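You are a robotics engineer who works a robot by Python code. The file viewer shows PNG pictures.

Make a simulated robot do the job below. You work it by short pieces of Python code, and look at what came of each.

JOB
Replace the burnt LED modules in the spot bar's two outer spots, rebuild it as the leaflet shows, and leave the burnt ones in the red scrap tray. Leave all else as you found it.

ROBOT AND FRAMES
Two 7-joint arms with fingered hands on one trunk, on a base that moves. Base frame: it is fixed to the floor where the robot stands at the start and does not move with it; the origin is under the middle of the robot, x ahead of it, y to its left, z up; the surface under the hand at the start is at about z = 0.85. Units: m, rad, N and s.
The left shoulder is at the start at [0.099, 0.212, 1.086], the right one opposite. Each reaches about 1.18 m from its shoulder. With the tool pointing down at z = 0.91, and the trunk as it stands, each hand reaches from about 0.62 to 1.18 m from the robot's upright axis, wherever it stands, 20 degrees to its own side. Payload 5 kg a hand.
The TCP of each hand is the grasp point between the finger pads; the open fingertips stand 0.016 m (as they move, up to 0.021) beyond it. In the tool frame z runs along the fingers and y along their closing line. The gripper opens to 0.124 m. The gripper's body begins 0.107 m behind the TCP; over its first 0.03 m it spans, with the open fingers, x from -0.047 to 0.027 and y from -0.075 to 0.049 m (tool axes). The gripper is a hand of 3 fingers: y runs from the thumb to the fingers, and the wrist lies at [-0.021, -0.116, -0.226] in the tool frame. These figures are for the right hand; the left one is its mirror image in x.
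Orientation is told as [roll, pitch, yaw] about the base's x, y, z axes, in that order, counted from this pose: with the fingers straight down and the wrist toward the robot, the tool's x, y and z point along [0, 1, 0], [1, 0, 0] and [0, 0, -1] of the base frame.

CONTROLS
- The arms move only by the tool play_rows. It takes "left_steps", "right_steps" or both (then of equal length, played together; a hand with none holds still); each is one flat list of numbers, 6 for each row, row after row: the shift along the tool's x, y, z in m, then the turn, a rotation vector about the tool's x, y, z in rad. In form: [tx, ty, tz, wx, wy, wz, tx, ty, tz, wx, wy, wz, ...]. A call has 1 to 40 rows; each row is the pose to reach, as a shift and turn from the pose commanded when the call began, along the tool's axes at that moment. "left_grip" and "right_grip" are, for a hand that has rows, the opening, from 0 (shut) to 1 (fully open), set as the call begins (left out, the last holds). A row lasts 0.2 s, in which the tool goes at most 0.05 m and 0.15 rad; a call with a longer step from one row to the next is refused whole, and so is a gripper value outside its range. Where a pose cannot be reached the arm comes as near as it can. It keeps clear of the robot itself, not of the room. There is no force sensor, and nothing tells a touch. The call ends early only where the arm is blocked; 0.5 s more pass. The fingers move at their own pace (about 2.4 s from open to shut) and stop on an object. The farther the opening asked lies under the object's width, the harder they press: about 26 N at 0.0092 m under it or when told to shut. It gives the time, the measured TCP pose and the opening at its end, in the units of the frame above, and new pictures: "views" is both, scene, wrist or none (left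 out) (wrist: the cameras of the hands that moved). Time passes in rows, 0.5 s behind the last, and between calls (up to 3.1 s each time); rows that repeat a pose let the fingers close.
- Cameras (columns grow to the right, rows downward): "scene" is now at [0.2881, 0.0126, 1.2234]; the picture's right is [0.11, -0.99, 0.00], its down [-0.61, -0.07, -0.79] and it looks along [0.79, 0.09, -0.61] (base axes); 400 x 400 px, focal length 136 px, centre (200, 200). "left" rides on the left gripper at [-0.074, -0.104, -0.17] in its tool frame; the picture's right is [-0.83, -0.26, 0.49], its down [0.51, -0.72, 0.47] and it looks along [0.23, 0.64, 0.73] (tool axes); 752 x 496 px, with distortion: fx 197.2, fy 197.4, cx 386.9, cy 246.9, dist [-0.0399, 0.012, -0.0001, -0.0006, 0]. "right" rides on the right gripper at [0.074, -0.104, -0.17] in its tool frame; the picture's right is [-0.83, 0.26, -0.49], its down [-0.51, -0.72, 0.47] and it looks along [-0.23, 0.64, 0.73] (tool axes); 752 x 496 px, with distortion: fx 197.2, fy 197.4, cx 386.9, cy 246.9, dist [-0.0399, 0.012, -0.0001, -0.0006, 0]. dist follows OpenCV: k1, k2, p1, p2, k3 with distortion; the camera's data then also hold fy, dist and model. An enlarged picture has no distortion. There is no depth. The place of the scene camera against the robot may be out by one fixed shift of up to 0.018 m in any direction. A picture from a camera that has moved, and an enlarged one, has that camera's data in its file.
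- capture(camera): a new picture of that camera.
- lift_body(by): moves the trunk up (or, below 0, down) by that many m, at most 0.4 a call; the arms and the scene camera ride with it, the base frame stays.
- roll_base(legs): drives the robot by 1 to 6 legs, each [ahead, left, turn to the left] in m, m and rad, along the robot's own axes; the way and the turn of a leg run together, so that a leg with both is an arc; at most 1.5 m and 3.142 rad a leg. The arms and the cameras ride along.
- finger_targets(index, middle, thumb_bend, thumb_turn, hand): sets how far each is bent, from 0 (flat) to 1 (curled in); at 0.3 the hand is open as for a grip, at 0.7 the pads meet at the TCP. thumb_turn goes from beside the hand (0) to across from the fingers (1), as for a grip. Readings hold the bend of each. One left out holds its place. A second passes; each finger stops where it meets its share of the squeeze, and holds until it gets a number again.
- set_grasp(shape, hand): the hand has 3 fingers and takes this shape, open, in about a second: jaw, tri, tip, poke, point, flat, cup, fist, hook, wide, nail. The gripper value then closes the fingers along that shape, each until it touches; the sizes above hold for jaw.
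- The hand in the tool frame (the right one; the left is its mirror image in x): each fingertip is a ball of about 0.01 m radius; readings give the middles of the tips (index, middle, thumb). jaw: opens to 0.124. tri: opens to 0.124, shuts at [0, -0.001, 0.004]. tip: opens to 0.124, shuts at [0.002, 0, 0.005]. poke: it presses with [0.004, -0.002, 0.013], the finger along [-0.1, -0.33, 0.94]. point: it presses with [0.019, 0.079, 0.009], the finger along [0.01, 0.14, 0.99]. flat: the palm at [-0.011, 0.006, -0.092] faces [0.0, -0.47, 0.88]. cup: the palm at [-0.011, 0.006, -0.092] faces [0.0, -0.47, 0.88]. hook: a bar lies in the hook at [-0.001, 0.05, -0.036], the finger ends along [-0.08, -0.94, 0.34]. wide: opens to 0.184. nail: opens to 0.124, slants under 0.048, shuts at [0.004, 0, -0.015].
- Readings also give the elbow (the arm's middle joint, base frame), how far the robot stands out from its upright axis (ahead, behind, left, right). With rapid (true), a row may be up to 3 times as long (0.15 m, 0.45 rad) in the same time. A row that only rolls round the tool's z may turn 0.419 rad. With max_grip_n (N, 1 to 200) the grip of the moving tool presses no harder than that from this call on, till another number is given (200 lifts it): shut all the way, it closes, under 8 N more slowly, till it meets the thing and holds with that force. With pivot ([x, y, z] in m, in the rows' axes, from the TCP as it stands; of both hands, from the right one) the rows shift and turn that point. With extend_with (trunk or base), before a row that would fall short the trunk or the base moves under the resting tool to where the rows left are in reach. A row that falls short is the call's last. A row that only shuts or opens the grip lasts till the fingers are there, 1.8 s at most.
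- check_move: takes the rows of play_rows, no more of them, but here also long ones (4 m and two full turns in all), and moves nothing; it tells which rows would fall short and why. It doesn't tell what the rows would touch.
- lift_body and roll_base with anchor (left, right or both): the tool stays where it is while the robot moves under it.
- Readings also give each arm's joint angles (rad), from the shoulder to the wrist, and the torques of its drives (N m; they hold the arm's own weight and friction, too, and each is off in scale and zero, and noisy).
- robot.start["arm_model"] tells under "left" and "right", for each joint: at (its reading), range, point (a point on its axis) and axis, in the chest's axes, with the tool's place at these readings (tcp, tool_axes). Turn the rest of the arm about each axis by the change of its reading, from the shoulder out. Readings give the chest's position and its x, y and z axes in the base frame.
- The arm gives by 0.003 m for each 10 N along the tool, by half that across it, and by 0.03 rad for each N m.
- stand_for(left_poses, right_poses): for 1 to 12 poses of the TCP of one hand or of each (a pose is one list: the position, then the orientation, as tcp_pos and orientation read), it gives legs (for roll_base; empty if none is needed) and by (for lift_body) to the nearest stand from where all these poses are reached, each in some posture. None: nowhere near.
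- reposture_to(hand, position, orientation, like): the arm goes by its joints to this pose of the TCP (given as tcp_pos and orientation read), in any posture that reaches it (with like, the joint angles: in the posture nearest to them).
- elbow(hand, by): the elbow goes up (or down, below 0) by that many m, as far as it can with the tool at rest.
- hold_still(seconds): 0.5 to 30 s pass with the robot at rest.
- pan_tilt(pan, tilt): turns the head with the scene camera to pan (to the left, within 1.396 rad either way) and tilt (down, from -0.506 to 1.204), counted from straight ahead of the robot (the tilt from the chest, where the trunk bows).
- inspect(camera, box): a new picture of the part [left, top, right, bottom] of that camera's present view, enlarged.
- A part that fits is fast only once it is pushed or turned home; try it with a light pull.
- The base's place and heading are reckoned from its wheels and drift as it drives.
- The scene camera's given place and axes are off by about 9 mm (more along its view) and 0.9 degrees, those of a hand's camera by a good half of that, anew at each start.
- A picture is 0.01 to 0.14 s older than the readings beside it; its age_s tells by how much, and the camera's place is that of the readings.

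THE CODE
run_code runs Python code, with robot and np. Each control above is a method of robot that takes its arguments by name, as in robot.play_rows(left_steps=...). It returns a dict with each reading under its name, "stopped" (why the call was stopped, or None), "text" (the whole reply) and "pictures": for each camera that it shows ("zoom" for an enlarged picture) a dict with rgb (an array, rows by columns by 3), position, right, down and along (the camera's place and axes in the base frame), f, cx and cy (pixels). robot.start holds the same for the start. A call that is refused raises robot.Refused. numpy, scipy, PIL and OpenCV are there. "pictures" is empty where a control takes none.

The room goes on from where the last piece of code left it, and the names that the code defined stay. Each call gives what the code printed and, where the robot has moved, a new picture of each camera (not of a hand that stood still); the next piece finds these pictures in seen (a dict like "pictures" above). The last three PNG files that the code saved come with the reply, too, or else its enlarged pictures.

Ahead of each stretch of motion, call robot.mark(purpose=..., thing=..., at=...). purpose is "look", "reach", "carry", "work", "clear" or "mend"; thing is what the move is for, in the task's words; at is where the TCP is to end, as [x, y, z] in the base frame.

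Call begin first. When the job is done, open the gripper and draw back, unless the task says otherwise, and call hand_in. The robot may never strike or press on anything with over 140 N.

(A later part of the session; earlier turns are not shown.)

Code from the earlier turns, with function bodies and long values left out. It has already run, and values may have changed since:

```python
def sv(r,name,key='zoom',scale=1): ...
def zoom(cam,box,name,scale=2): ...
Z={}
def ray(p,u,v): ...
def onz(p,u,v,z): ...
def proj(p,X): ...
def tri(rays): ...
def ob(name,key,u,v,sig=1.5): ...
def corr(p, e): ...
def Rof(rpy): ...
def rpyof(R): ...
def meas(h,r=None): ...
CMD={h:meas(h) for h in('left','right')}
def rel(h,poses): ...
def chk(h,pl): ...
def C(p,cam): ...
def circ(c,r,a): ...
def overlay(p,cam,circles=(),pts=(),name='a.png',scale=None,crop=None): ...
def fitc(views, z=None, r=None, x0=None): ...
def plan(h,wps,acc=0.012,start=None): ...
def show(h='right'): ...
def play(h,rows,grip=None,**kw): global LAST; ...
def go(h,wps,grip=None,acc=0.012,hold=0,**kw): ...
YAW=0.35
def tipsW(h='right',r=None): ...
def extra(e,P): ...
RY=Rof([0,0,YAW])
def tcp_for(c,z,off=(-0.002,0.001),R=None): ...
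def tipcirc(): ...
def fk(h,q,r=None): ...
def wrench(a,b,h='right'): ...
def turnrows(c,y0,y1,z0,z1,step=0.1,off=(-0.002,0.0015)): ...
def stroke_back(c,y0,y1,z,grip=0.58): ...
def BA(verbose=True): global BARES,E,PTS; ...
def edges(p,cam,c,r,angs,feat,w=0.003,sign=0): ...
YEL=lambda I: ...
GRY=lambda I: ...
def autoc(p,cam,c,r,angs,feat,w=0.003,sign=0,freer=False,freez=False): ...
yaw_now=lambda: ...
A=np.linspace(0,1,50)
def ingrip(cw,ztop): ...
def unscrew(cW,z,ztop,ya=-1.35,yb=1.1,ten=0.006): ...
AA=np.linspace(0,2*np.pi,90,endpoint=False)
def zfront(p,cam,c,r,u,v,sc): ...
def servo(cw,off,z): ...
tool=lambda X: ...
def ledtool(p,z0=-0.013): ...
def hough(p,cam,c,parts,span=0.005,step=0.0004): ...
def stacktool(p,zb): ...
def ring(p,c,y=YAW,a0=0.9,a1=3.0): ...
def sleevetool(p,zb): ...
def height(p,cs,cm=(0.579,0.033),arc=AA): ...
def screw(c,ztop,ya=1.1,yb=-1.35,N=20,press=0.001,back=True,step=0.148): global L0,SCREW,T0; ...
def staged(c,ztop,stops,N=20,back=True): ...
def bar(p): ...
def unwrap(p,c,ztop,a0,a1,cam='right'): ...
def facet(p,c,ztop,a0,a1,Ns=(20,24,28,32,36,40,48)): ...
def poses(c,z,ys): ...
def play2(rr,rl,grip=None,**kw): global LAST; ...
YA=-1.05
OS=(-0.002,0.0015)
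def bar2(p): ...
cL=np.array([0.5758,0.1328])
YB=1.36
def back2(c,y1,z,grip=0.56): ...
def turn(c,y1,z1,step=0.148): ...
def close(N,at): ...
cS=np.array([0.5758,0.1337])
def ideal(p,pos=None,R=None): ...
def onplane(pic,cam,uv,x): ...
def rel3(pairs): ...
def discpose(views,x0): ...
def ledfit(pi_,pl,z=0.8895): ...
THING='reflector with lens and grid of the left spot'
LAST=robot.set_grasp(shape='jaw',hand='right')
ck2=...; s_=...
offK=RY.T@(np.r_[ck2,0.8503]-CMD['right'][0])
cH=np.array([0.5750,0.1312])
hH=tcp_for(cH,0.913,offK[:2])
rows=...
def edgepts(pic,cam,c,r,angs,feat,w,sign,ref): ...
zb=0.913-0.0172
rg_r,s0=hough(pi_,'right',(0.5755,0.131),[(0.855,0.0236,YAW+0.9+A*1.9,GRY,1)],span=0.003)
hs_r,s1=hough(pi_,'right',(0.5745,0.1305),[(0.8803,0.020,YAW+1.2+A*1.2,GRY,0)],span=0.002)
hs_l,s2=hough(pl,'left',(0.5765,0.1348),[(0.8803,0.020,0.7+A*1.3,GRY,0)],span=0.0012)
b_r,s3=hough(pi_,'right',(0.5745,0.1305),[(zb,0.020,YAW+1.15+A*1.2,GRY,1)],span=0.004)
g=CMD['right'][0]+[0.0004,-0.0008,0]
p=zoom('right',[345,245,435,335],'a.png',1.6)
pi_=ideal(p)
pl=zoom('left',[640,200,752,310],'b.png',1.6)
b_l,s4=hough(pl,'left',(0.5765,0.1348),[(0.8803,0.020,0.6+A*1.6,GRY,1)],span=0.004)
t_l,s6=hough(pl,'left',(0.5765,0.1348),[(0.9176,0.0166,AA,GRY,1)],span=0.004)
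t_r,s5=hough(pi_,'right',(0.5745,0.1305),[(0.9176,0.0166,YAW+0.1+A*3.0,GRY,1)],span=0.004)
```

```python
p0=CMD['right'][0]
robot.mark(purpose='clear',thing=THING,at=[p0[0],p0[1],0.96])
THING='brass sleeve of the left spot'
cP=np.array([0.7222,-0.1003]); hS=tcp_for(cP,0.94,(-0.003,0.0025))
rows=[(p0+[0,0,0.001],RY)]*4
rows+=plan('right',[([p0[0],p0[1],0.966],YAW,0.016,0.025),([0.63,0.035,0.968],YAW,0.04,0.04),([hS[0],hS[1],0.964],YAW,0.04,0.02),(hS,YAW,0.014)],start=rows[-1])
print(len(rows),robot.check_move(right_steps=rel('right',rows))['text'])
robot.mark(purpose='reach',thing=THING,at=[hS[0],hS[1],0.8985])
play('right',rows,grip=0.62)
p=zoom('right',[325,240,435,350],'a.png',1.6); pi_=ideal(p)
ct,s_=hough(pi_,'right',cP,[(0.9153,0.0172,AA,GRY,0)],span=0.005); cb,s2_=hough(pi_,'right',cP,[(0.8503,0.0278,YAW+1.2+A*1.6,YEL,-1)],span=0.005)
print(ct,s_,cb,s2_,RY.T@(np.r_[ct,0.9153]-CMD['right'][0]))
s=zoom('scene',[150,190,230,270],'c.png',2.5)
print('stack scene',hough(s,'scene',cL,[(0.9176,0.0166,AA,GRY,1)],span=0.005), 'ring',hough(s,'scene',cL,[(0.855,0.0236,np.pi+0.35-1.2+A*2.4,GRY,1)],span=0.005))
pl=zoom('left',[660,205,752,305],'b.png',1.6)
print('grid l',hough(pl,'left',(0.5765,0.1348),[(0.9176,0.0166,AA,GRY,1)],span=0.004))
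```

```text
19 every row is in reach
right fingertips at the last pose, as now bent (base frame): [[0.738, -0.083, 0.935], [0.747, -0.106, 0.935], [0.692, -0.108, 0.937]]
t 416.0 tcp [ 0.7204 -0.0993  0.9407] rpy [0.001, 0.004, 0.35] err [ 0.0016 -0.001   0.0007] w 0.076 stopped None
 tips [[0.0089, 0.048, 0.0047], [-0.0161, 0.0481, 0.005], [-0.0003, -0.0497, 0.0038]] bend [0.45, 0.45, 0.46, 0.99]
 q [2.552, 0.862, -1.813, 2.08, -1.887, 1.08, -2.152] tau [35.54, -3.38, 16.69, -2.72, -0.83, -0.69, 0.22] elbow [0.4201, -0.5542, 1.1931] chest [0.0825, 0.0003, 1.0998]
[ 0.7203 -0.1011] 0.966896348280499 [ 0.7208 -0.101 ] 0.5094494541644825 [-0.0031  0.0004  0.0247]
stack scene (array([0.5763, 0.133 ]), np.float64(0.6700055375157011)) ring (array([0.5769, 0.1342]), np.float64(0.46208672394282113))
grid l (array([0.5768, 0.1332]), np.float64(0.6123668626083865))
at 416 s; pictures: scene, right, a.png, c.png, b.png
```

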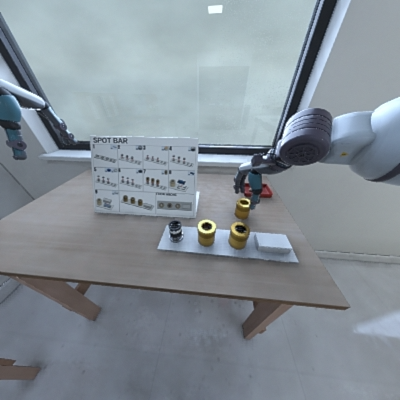

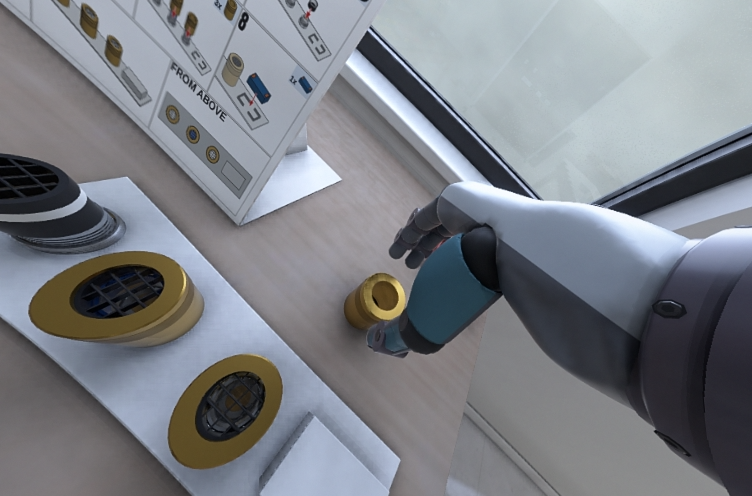

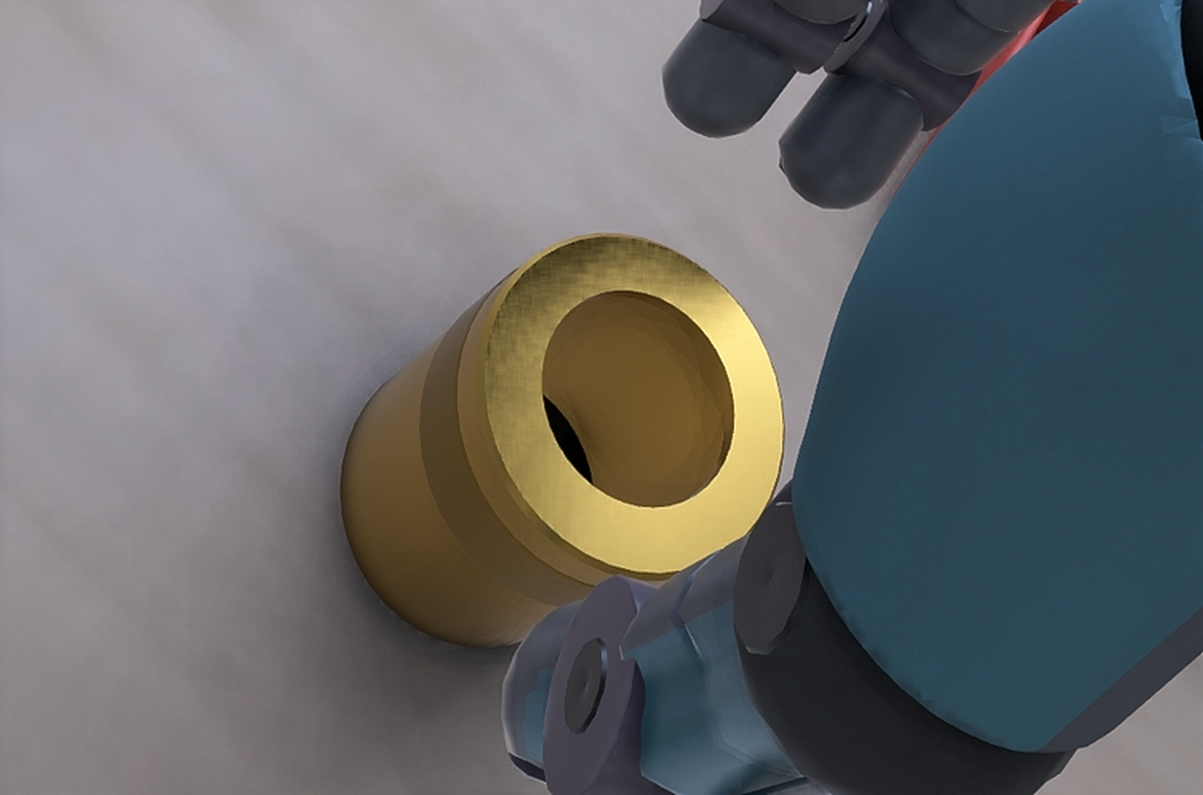

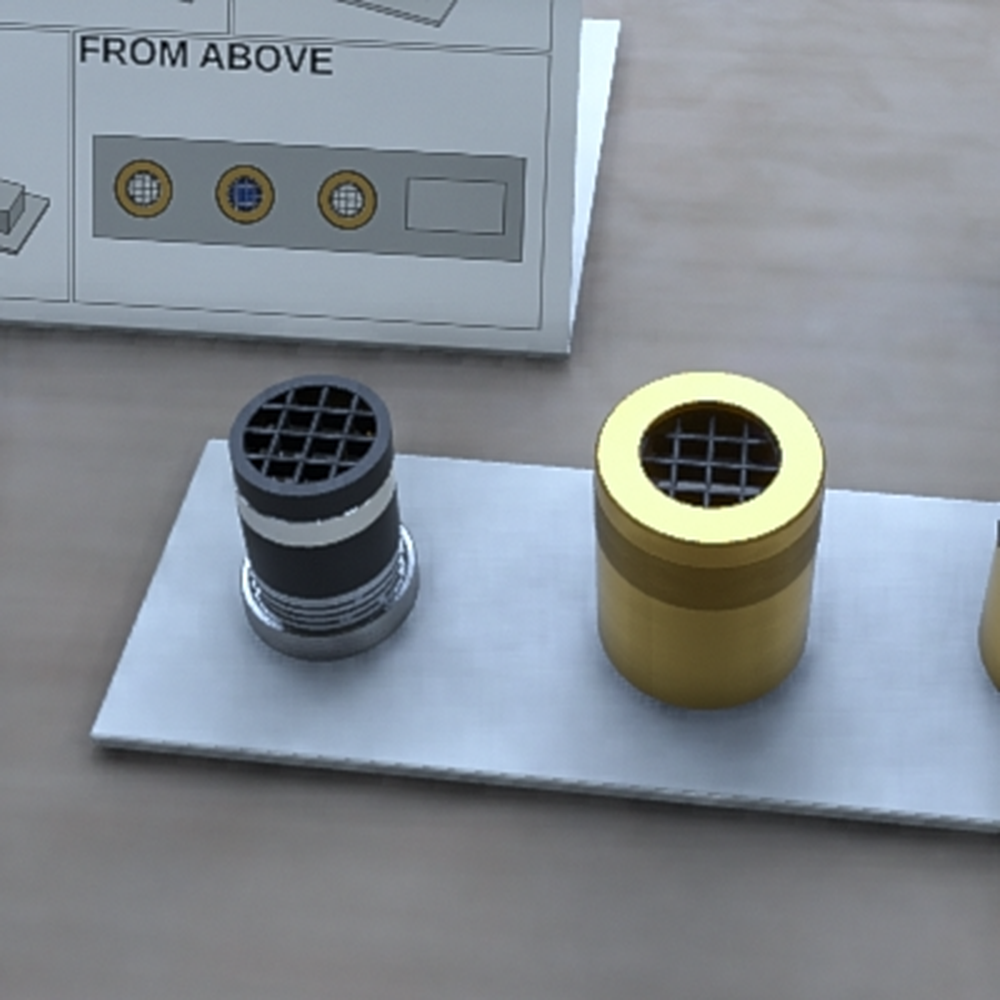

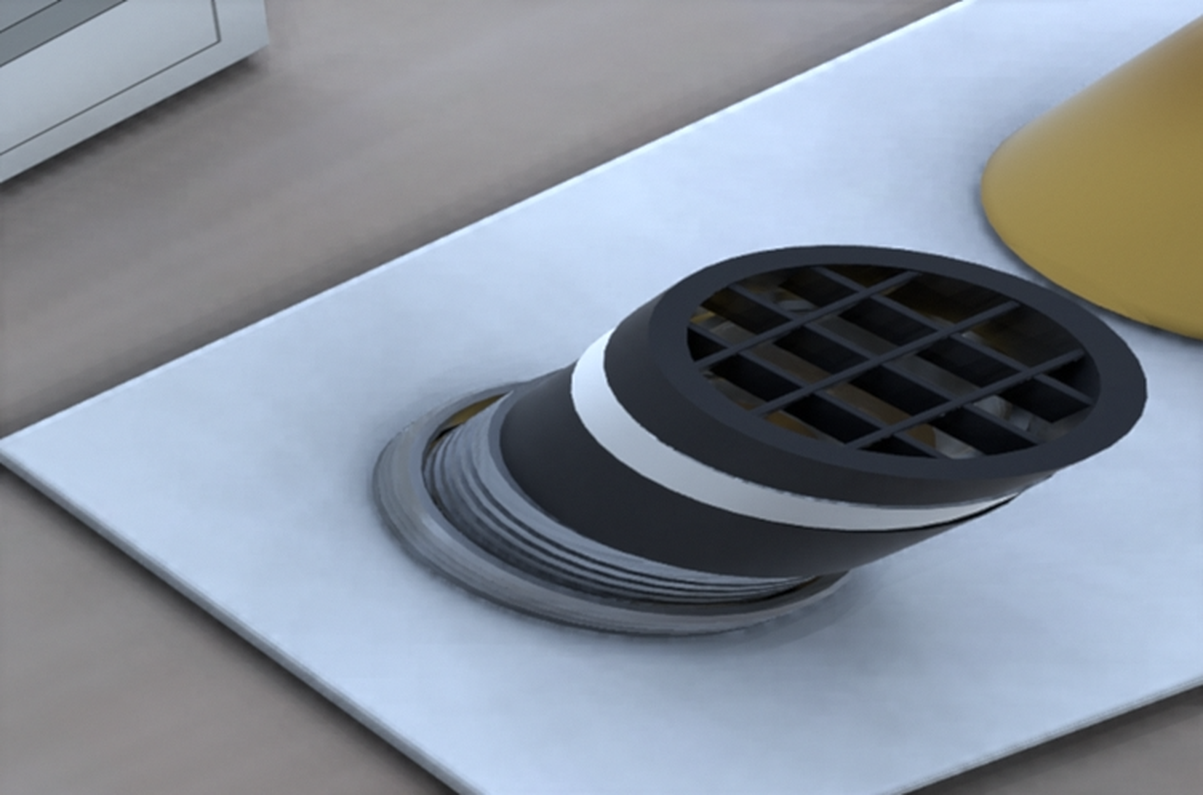

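```python
Z['L_stack_back']=s
g=CMD['right'][0]+RY@np.array([0,-0.0008,0]); g[2]=0.8985
go('right',[(g,YAW,0.012)],acc=0.008)
play('right',[CMD['right']],grip=0.0,max_grip_n=20)
p=zoom('right',[345,245,435,335],'a.png',1.6); pi_=ideal(p)
ct,s_=hough(pi_,'right',(0.7205,-0.101),[(0.9153,0.0172,YAW+0.3+A*3.0,GRY,0)],span=0.004); cb,s2_=hough(pi_,'right',(0.7205,-0.101),[(0.8503,0.0278,YAW+1.2+A*1.6,YEL,-1)],span=0.004)
offS=RY.T@(np.r_[cb,0.8503]-CMD['right'][0]); print(ct,s_,cb,s2_,offS,RY.T@(np.r_[ct,0.9153]-CMD['right'][0]))
assert 0.04<LAST['right_gripper_width']<0.055
RB=Rof([0,0,YB]); hS=tcp_for(cS,0.974,OS,RB)
robot.mark(purpose='carry',thing=THING,at=[hS[0],hS[1],0.911])
rows=plan('right',[([g[0],g[1],0.91],YAW,0.007,0.003),([g[0],g[1],0.995],0.45,0.022,0.03),([hS[0],hS[1],0.998],YB,0.035,0.015),(hS,YB,0.010)],acc=0.009)
t=robot.check_move(right_steps=rel('right',rows))['text']; print(len(rows),t); assert t.startswith('every')
play('right',rows)
p=zoom('right',[325,245,435,355],'a.png',1.6); pi_=ideal(p)
s=zoom('scene',[150,185,220,255],'c.png',2.5)
pl=zoom('left',[640,190,752,310],'b.png',1.6)
```

```text
t 417.3 tcp [ 0.7181 -0.0988  0.9001] rpy [0.003, 0.004, 0.35] err [ 0.     -0.0002  0.0016] w 0.076 stopped None
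 tips [[0.0089, 0.048, 0.0047], [-0.0161, 0.0481, 0.005], [-0.0003, -0.0497, 0.0038]] bend [0.45, 0.45, 0.46, 0.99]
 q [2.503, 0.864, -1.85, 2.098, -1.972, 1.044, -2.108] tau [35.4, -4.21, 16.84, -2.42, -0.83, -0.88, 0.24] elbow [0.4224, -0.5524, 1.1793] chest [0.0824, 0.0002, 1.0998]
t 419.2 tcp [ 0.7183 -0.0985  0.9005] rpy [0.003, 0.002, 0.35] err [0.0002 0.0001 0.002 ] w 0.0445 stopped None
 tips [[0.0081, 0.031, 0.0047], [-0.016, 0.0321, 0.0052], [0.0001, -0.0354, 0.0034]] bend [0.56, 0.55, 0.55, 1.0]
 q [2.503, 0.864, -1.85, 2.096, -1.972, 1.042, -2.108] tau [35.54, -3.46, 16.7, -1.8, -0.84, -0.7, 0.19] elbow [0.4224, -0.5524, 1.1793] chest [0.0824, 0.0003, 1.0998]
[ 0.7187 -0.1028] 0.8846303948516189 [ 0.7188 -0.103 ] 0.6314345798382353 [-0.0044 -0.0008  0.0482] [-0.0041 -0.0008 -0.0168]
20 every row is in reach
right fingertips at the last pose, as now bent (base frame): [[0.573, 0.164, 0.969], [0.597, 0.16, 0.969], [0.567, 0.098, 0.97]]
t 423.7 tcp [0.5749 0.133  0.974 ] rpy [-0.003, 0.002, 1.359] err [0.0014 0.0003 0.    ] w 0.0441 stopped None
 tips [[0.0094, 0.0303, 0.0055], [-0.016, 0.0321, 0.0052], [0.0001, -0.0354, 0.0034]] bend [0.57, 0.56, 0.56, 1.0]
 q [2.494, 0.532, -1.63, 2.061, -1.428, 0.899, -2.943] tau [37.25, 1.21, 16.97, -3.51, -0.11, -1.47, 0.21] elbow [0.5113, -0.4222, 1.2083] chest [0.0827, 0.0008, 1.0963]
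at 424 s; pictures: scene, right, a.png, c.png, b.png
```

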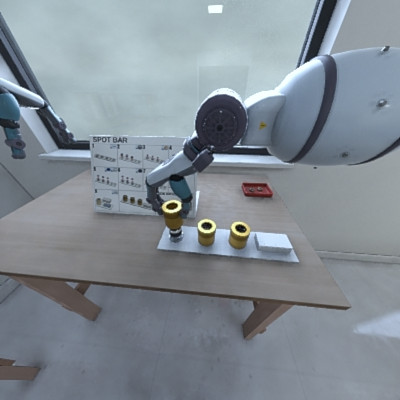

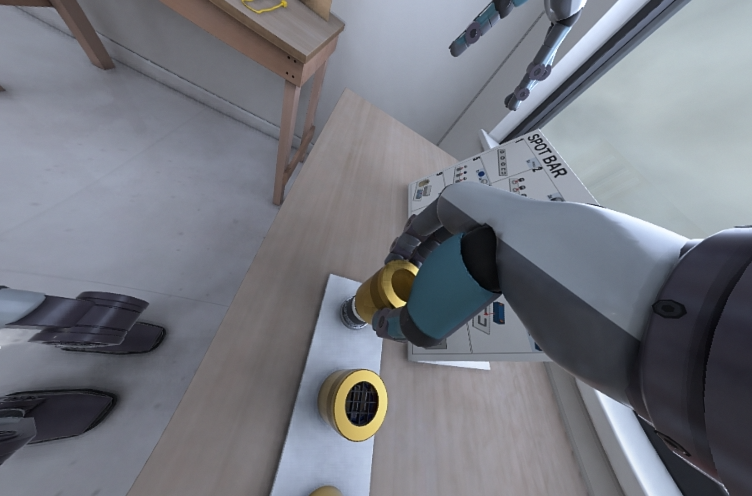

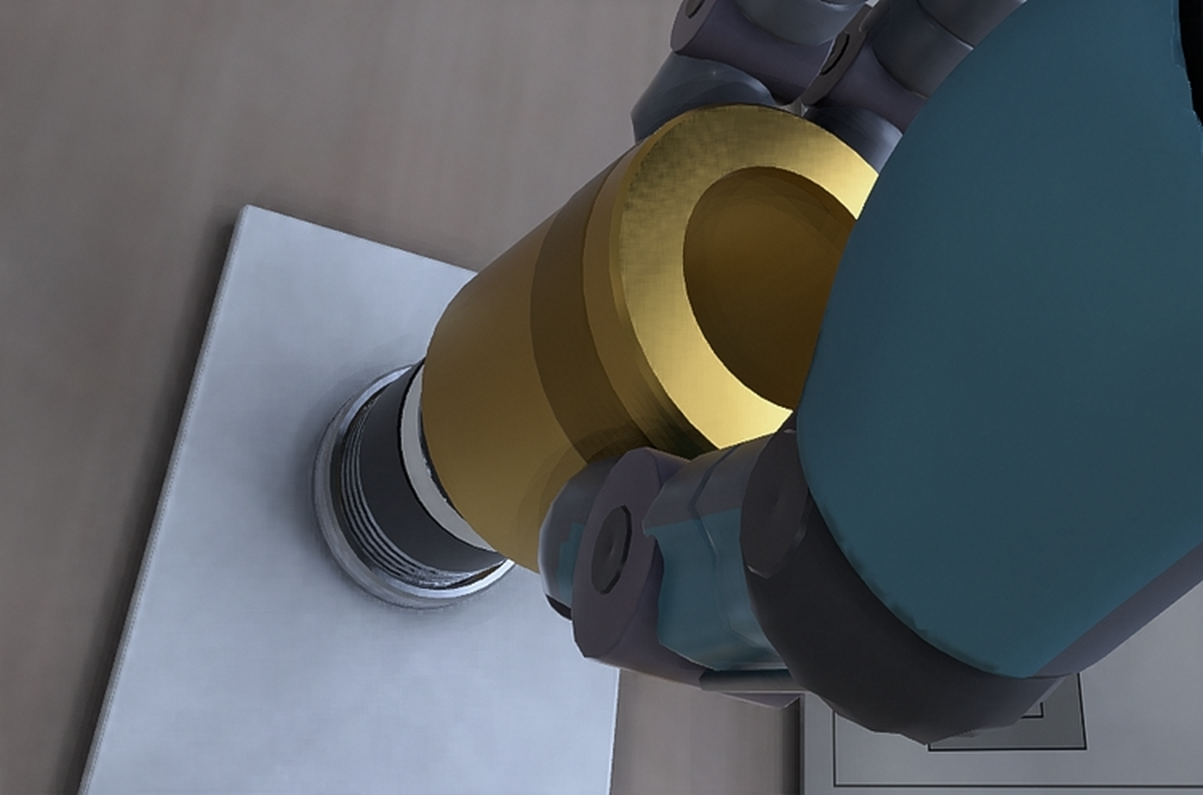

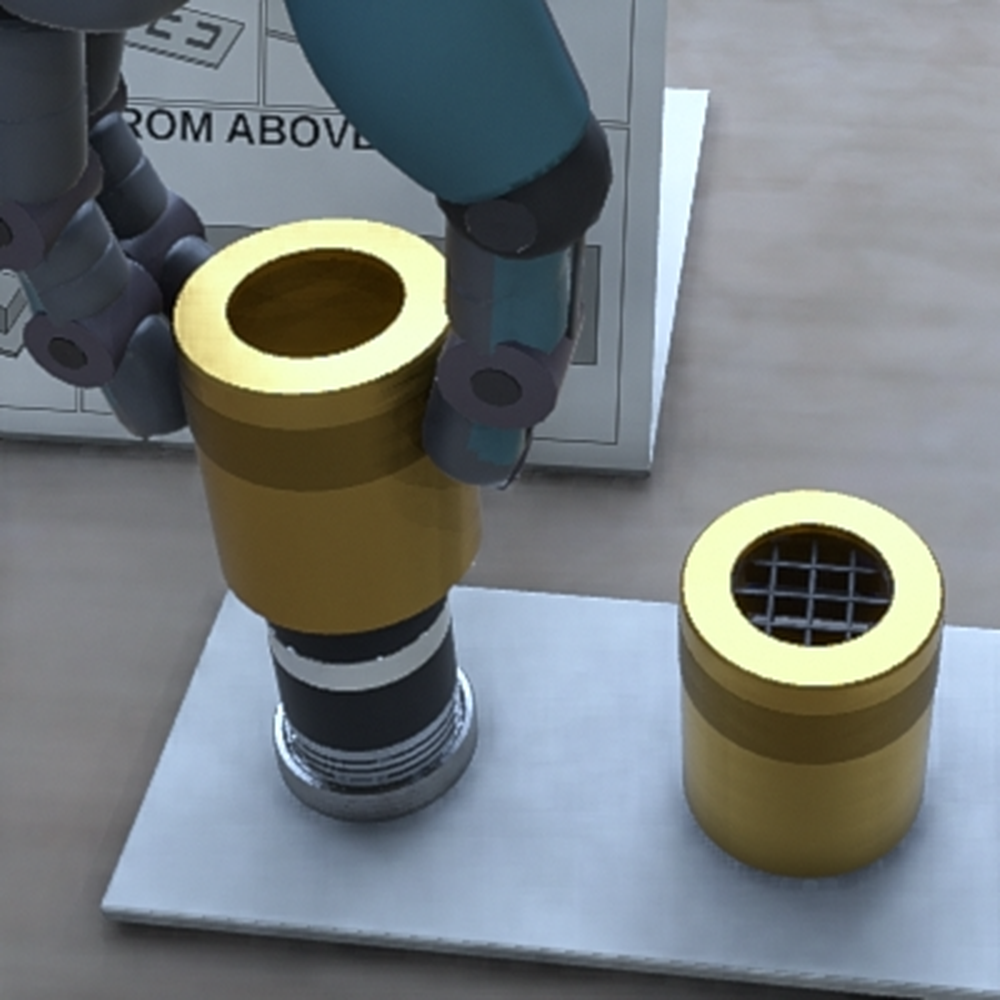

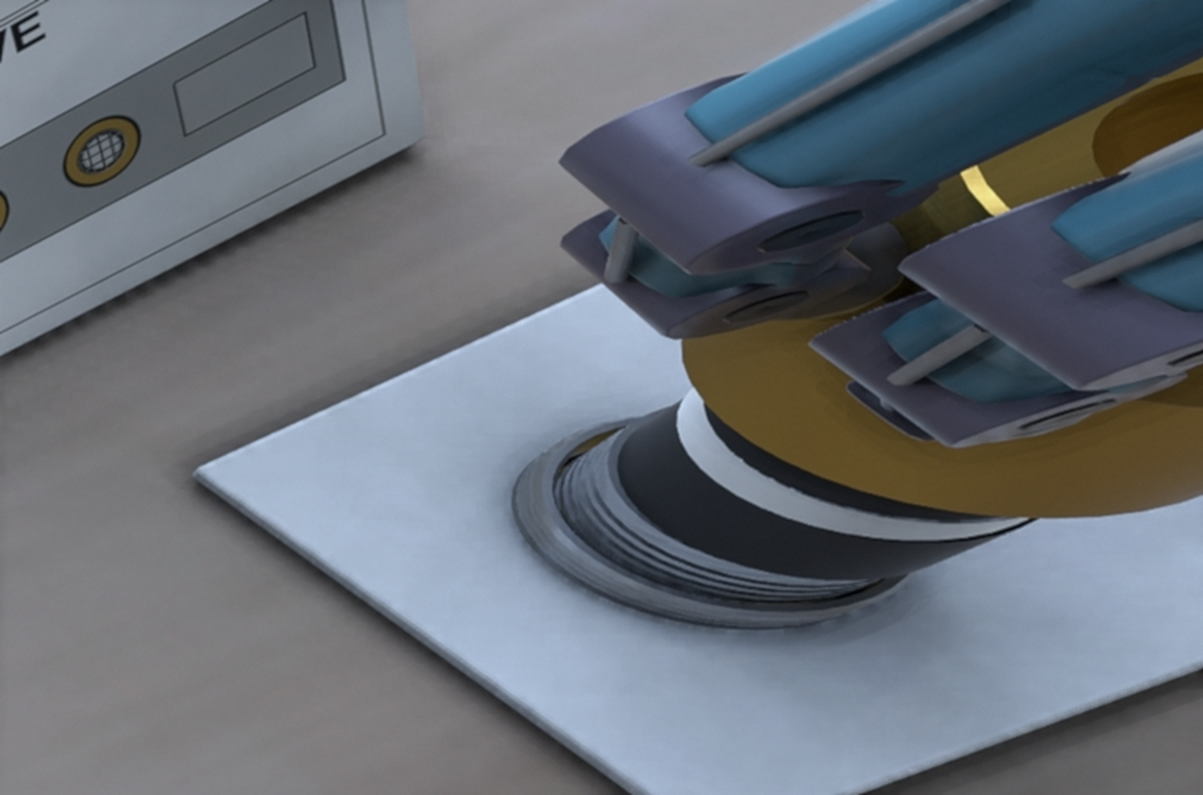

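```python
zf=0.974-0.0488; azs=np.arctan2(0.0126-0.134,0.288-0.577); azl=np.arctan2(0.426-0.134,0.546-0.577)
azr=np.arctan2(pi_['position'][1]-0.134,pi_['position'][0]-0.577)
def arc(az,w): return az-w+A*2*w
V={}
for nm,pic,cam,az,c0 in (('r',pi_,'right',azr,(0.577,0.133)),('s',s,'scene',azs,(0.5769,0.1342)),('l',pl,'left',azl,(0.5775,0.1345))):
    lens,s1=hough(pic,cam,c0,[(0.9001,0.020,arc(az,0.9),GRY,-1)],span=0.004)
    rg,s0=hough(pic,cam,c0,[(0.855,0.0236,arc(az,1.2),GRY,1)],span=0.003)
    ft,s2=hough(pic,cam,c0,[(zf,0.0278,arc(az,0.9),YEL,-1)],span=0.005)
    V[nm]=(pic,cam,lens,ft); print(nm,'ring',rg,round(s0,2),'lens',lens,round(s1,2),'foot',ft,round(s2,2),'foot-lens',ft-lens)
print('foot rel. to lens',rel3([(v[0],v[1],np.r_[v[3],zf],v[2]) for v in V.values()]))
tr_,s1=hough(pi_,'right',V['r'][3],[(zf+0.065,0.0172,YB+0.3+A*3.0,GRY,0)],span=0.004)
ts_,s2=hough(s,'scene',V['s'][3],[(zf+0.065,0.0172,AA,GRY,1)],span=0.004); print(tr_,s1,ts_,s2)
print('top rel. to lens',rel3([(pi_,'right',np.r_[tr_,zf+0.065],V['r'][2]),(s,'scene',np.r_[ts_,zf+0.065],V['s'][2])]))
overlay(pi_,'right',[[*V['r'][2],0.9001,0.02],[*V['r'][3],zf,0.0278],[*tr_,zf+0.065,0.0172]],[],'a.png')
overlay(s,'scene',[[*V['s'][2],0.9001,0.02],[*V['s'][3],zf,0.0278],[*ts_,zf+0.065,0.0172]],[],'b.png')
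```

```text
r ring [0.5792 0.1345] 0.55 lens [0.5741 0.1313] 1.0 foot [0.5762 0.1305] 0.76 foot-lens [ 0.0021 -0.0008]
s ring [0.577  0.1341] 0.48 lens [0.5749 0.133 ] 0.91 foot [0.5767 0.1325] 0.52 foot-lens [ 0.0018 -0.0005]
l ring [0.5771 0.1336] 0.72 lens [0.5761 0.1341] 0.99 foot [0.5782 0.1341] 0.84 foot-lens [0.0021 0.    ]
foot rel. to lens (array([ 0.0022, -0.0005,  0.0444]), array([-0.0001,  0.0001,  0.    ,  0.    , -0.0001, -0.    ,  0.0001, -0.    ,  0.    ]))
[0.577  0.1305] 0.9611954702712352 [0.5772 0.1324] 0.9866315067196418
top rel. to lens (array([ 0.0037, -0.0001,  0.1086]), array([ 0.,  0.,  0., -0., -0., -0.]))
at 424 s; pictures: a.png, b.png
```

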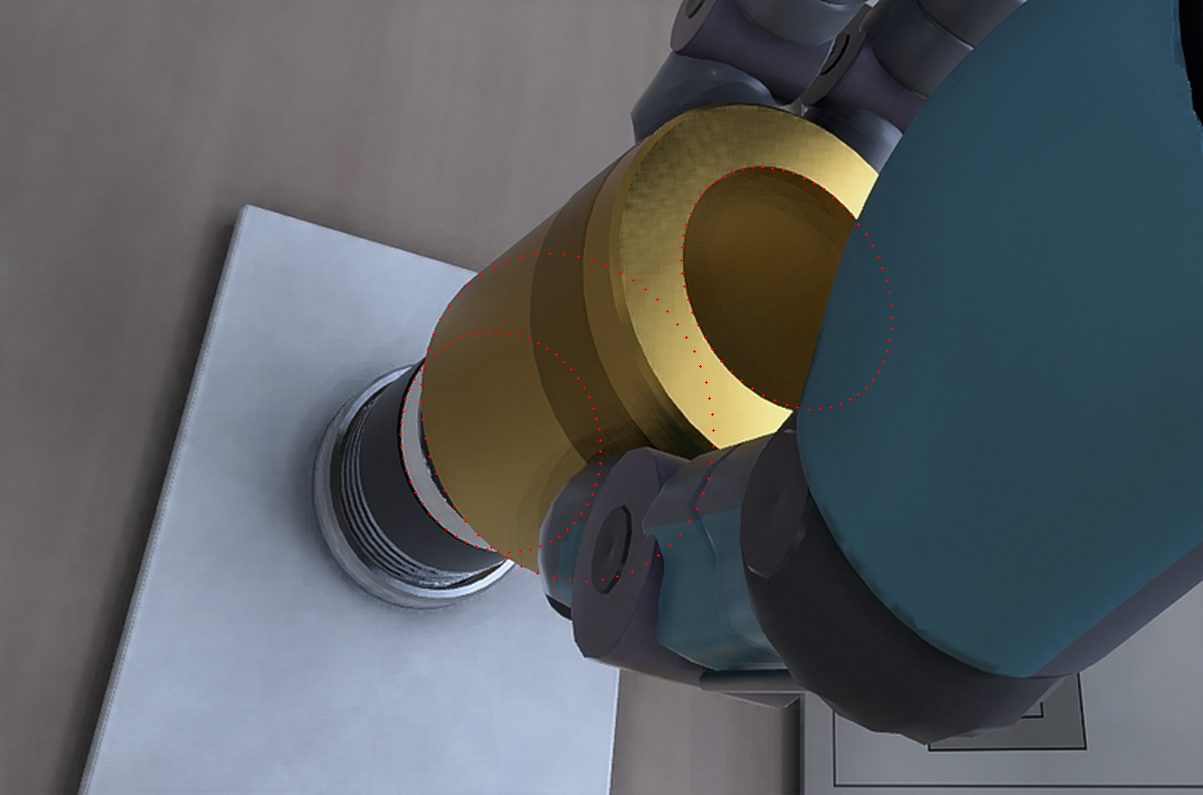

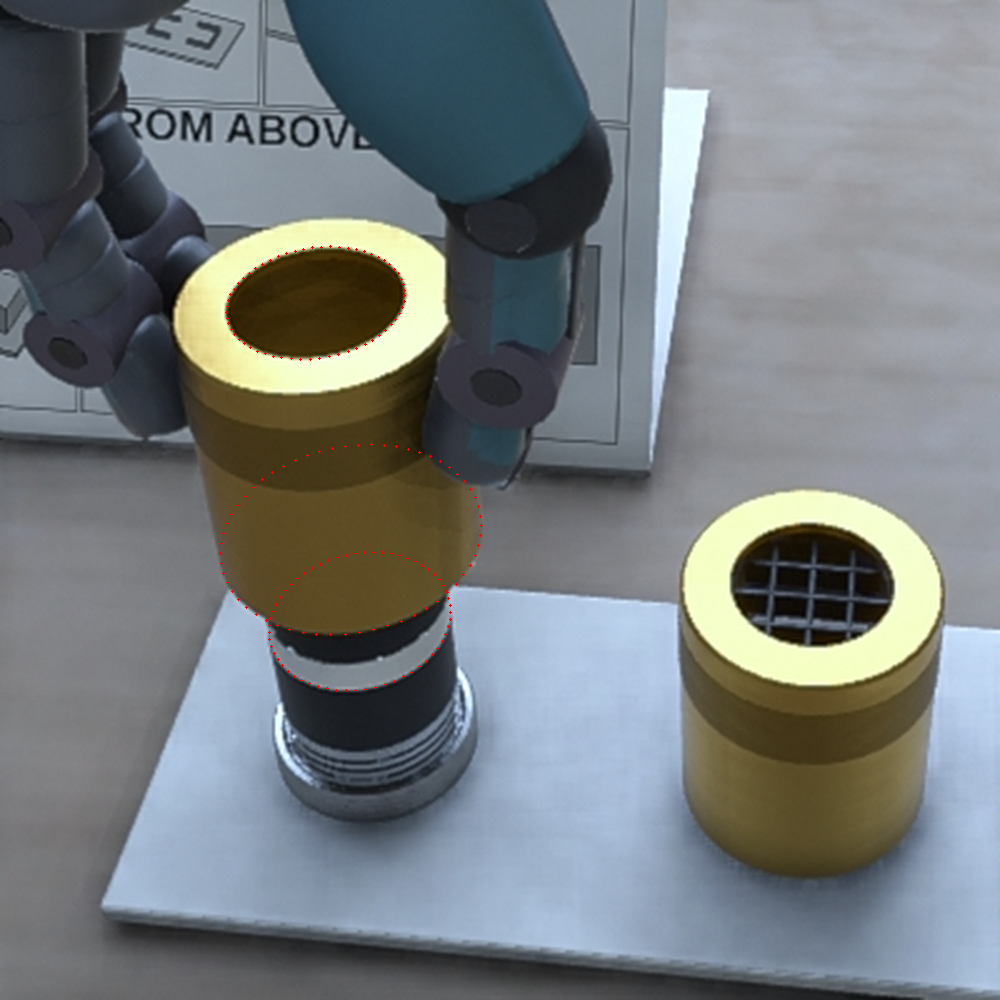

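```python
g=CMD['right'][0]+[-0.0007,0.0012,0]; g[2]=0.9100
go('right',[([g[0],g[1],0.966],YB,0.004,0.002),([g[0],g[1],0.922],YB,0.008,0.003),(g,YB,0.003)],acc=0.003)
s=zoom('scene',[150,190,230,270],'c.png',2.5); print('HEIGHT',height(s,cL+[0.004,0.003]))
p=zoom('right',[345,245,435,335],'a.png',1.6)
pl=zoom('left',[640,200,752,310],'b.png',1.6)
```

```text
t 426.8 tcp [0.5736 0.1337 0.9138] rpy [-0.004, 0.0, 1.359] err [ 0.0008 -0.0002  0.0038] w 0.0442 stopped None
 tips [[0.0094, 0.0303, 0.0055], [-0.0161, 0.0313, 0.0055], [0.0003, -0.0348, 0.0045]] bend [0.57, 0.56, 0.56, 1.0]
 q [2.424, 0.527, -1.698, 2.087, -1.557, 0.834, -2.901] tau [33.99, 0.18, 13.66, -1.46, -0.02, -0.83, 0.18] elbow [0.5224, -0.4204, 1.1785] chest [0.082, -0.0004, 1.101]
HEIGHT (array([0.0046, 0.1038]), np.float64(0.97), np.float64(0.98))
at 427 s; pictures: scene, right, c.png, a.png, b.png
```

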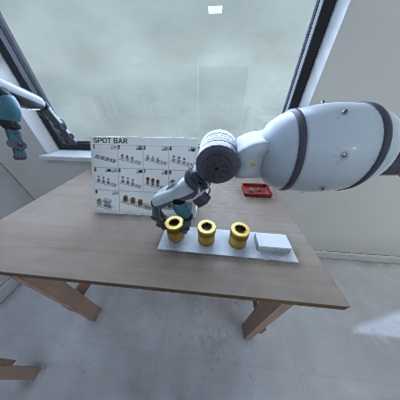

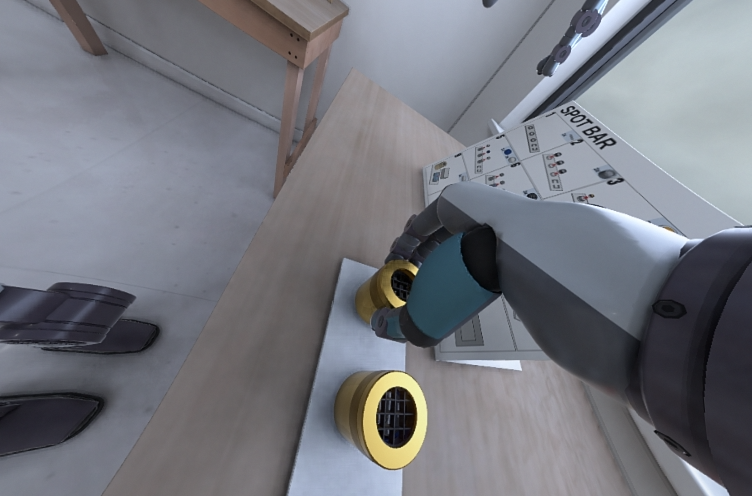

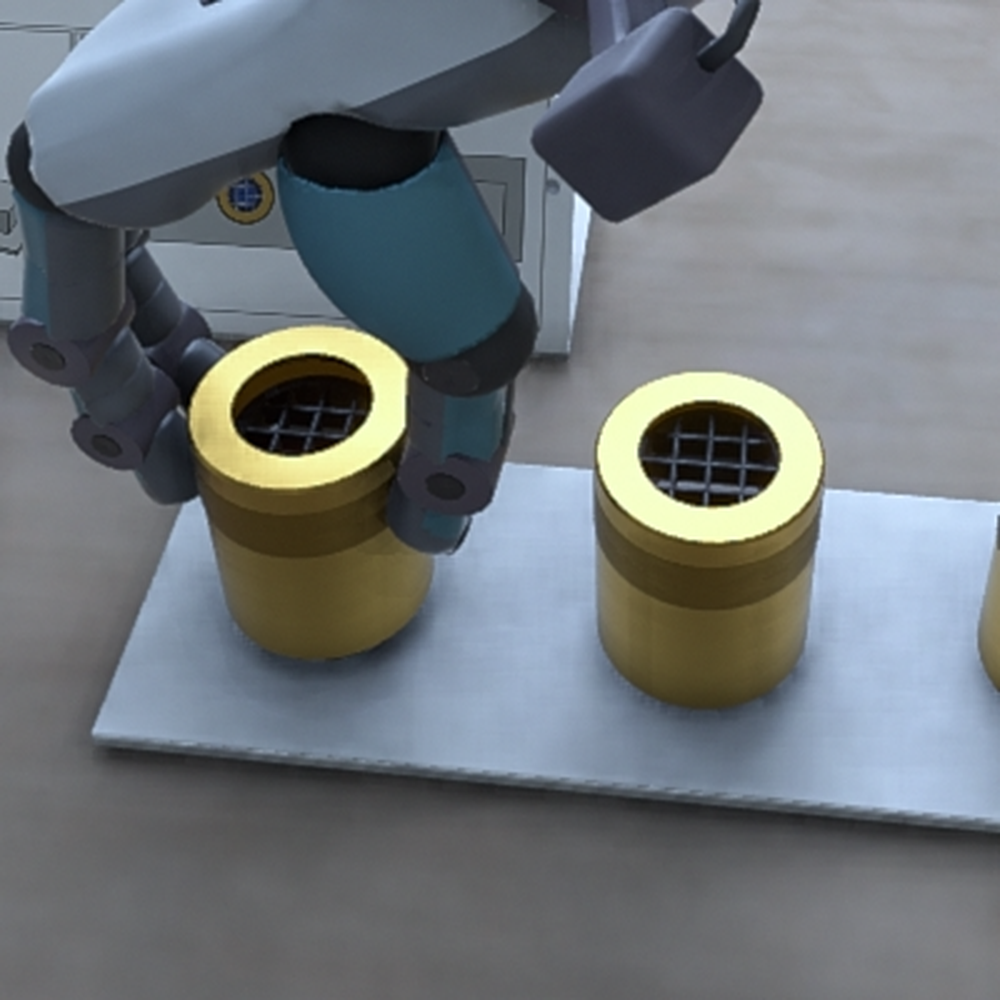

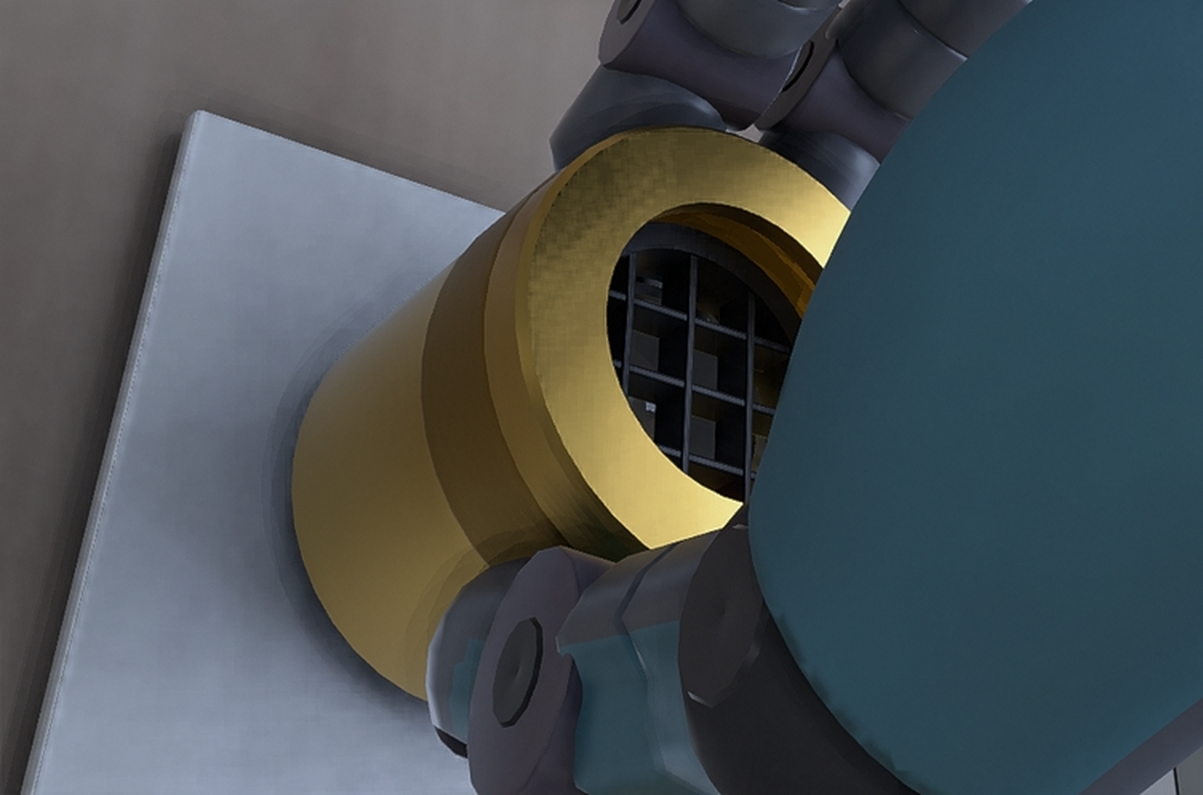

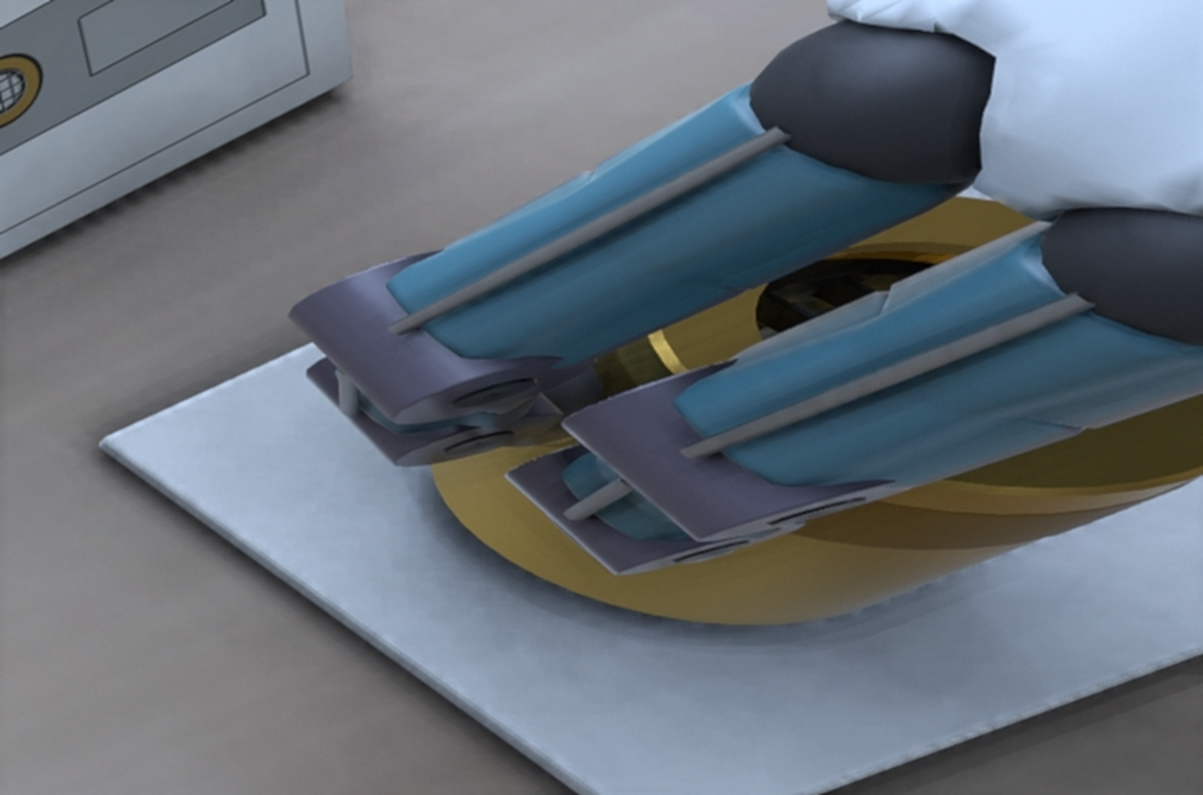

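```python
o=tuple((RB.T@(np.r_[cS,0]-np.r_[CMD['right'][0][:2],0]))[:2]); print(o)
robot.mark(purpose='work',thing=THING,at=list(tcp_for(cS,0.9098,o,Rof([0,0,YA]))))
rows=turnrows(cS,YB,YA,0.9102,0.9098,0.135,o)
t=robot.check_move(right_steps=rel('right',rows))['text']; assert t.startswith('every'),t
play('right',rows); SCREW=YB-YA
s=zoom('scene',[150,190,230,270],'c.png',2.5); print('HEIGHT',height(s,cL+[0.004,0.003]))
```

```text
(np.float64(-0.002935591620774435), np.float64(0.00047302954320160005))
t 430.9 tcp [0.5804 0.1349 0.9118] rpy [0.003, -0.004, -1.052] err [ 0.0023 -0.0007  0.002 ] w 0.0445 stopped None
 tips [[0.0081, 0.0312, 0.0052], [-0.0158, 0.0334, 0.0052], [-0.0002, -0.0337, 0.0033]] bend [0.56, 0.55, 0.56, 1.0]
 q [2.623, 0.037, -1.827, 1.892, -1.445, 1.841, -0.34] tau [34.2, 3.46, 14.7, -2.75, 0.33, -0.36, 0.04] elbow [0.5412, -0.1942, 1.2742] chest [0.0833, -0.001, 1.0988]
HEIGHT (array([0.004 , 0.1036]), np.float64(0.97), np.float64(0.98))
at 431 s; pictures: scene, right, c.png
```

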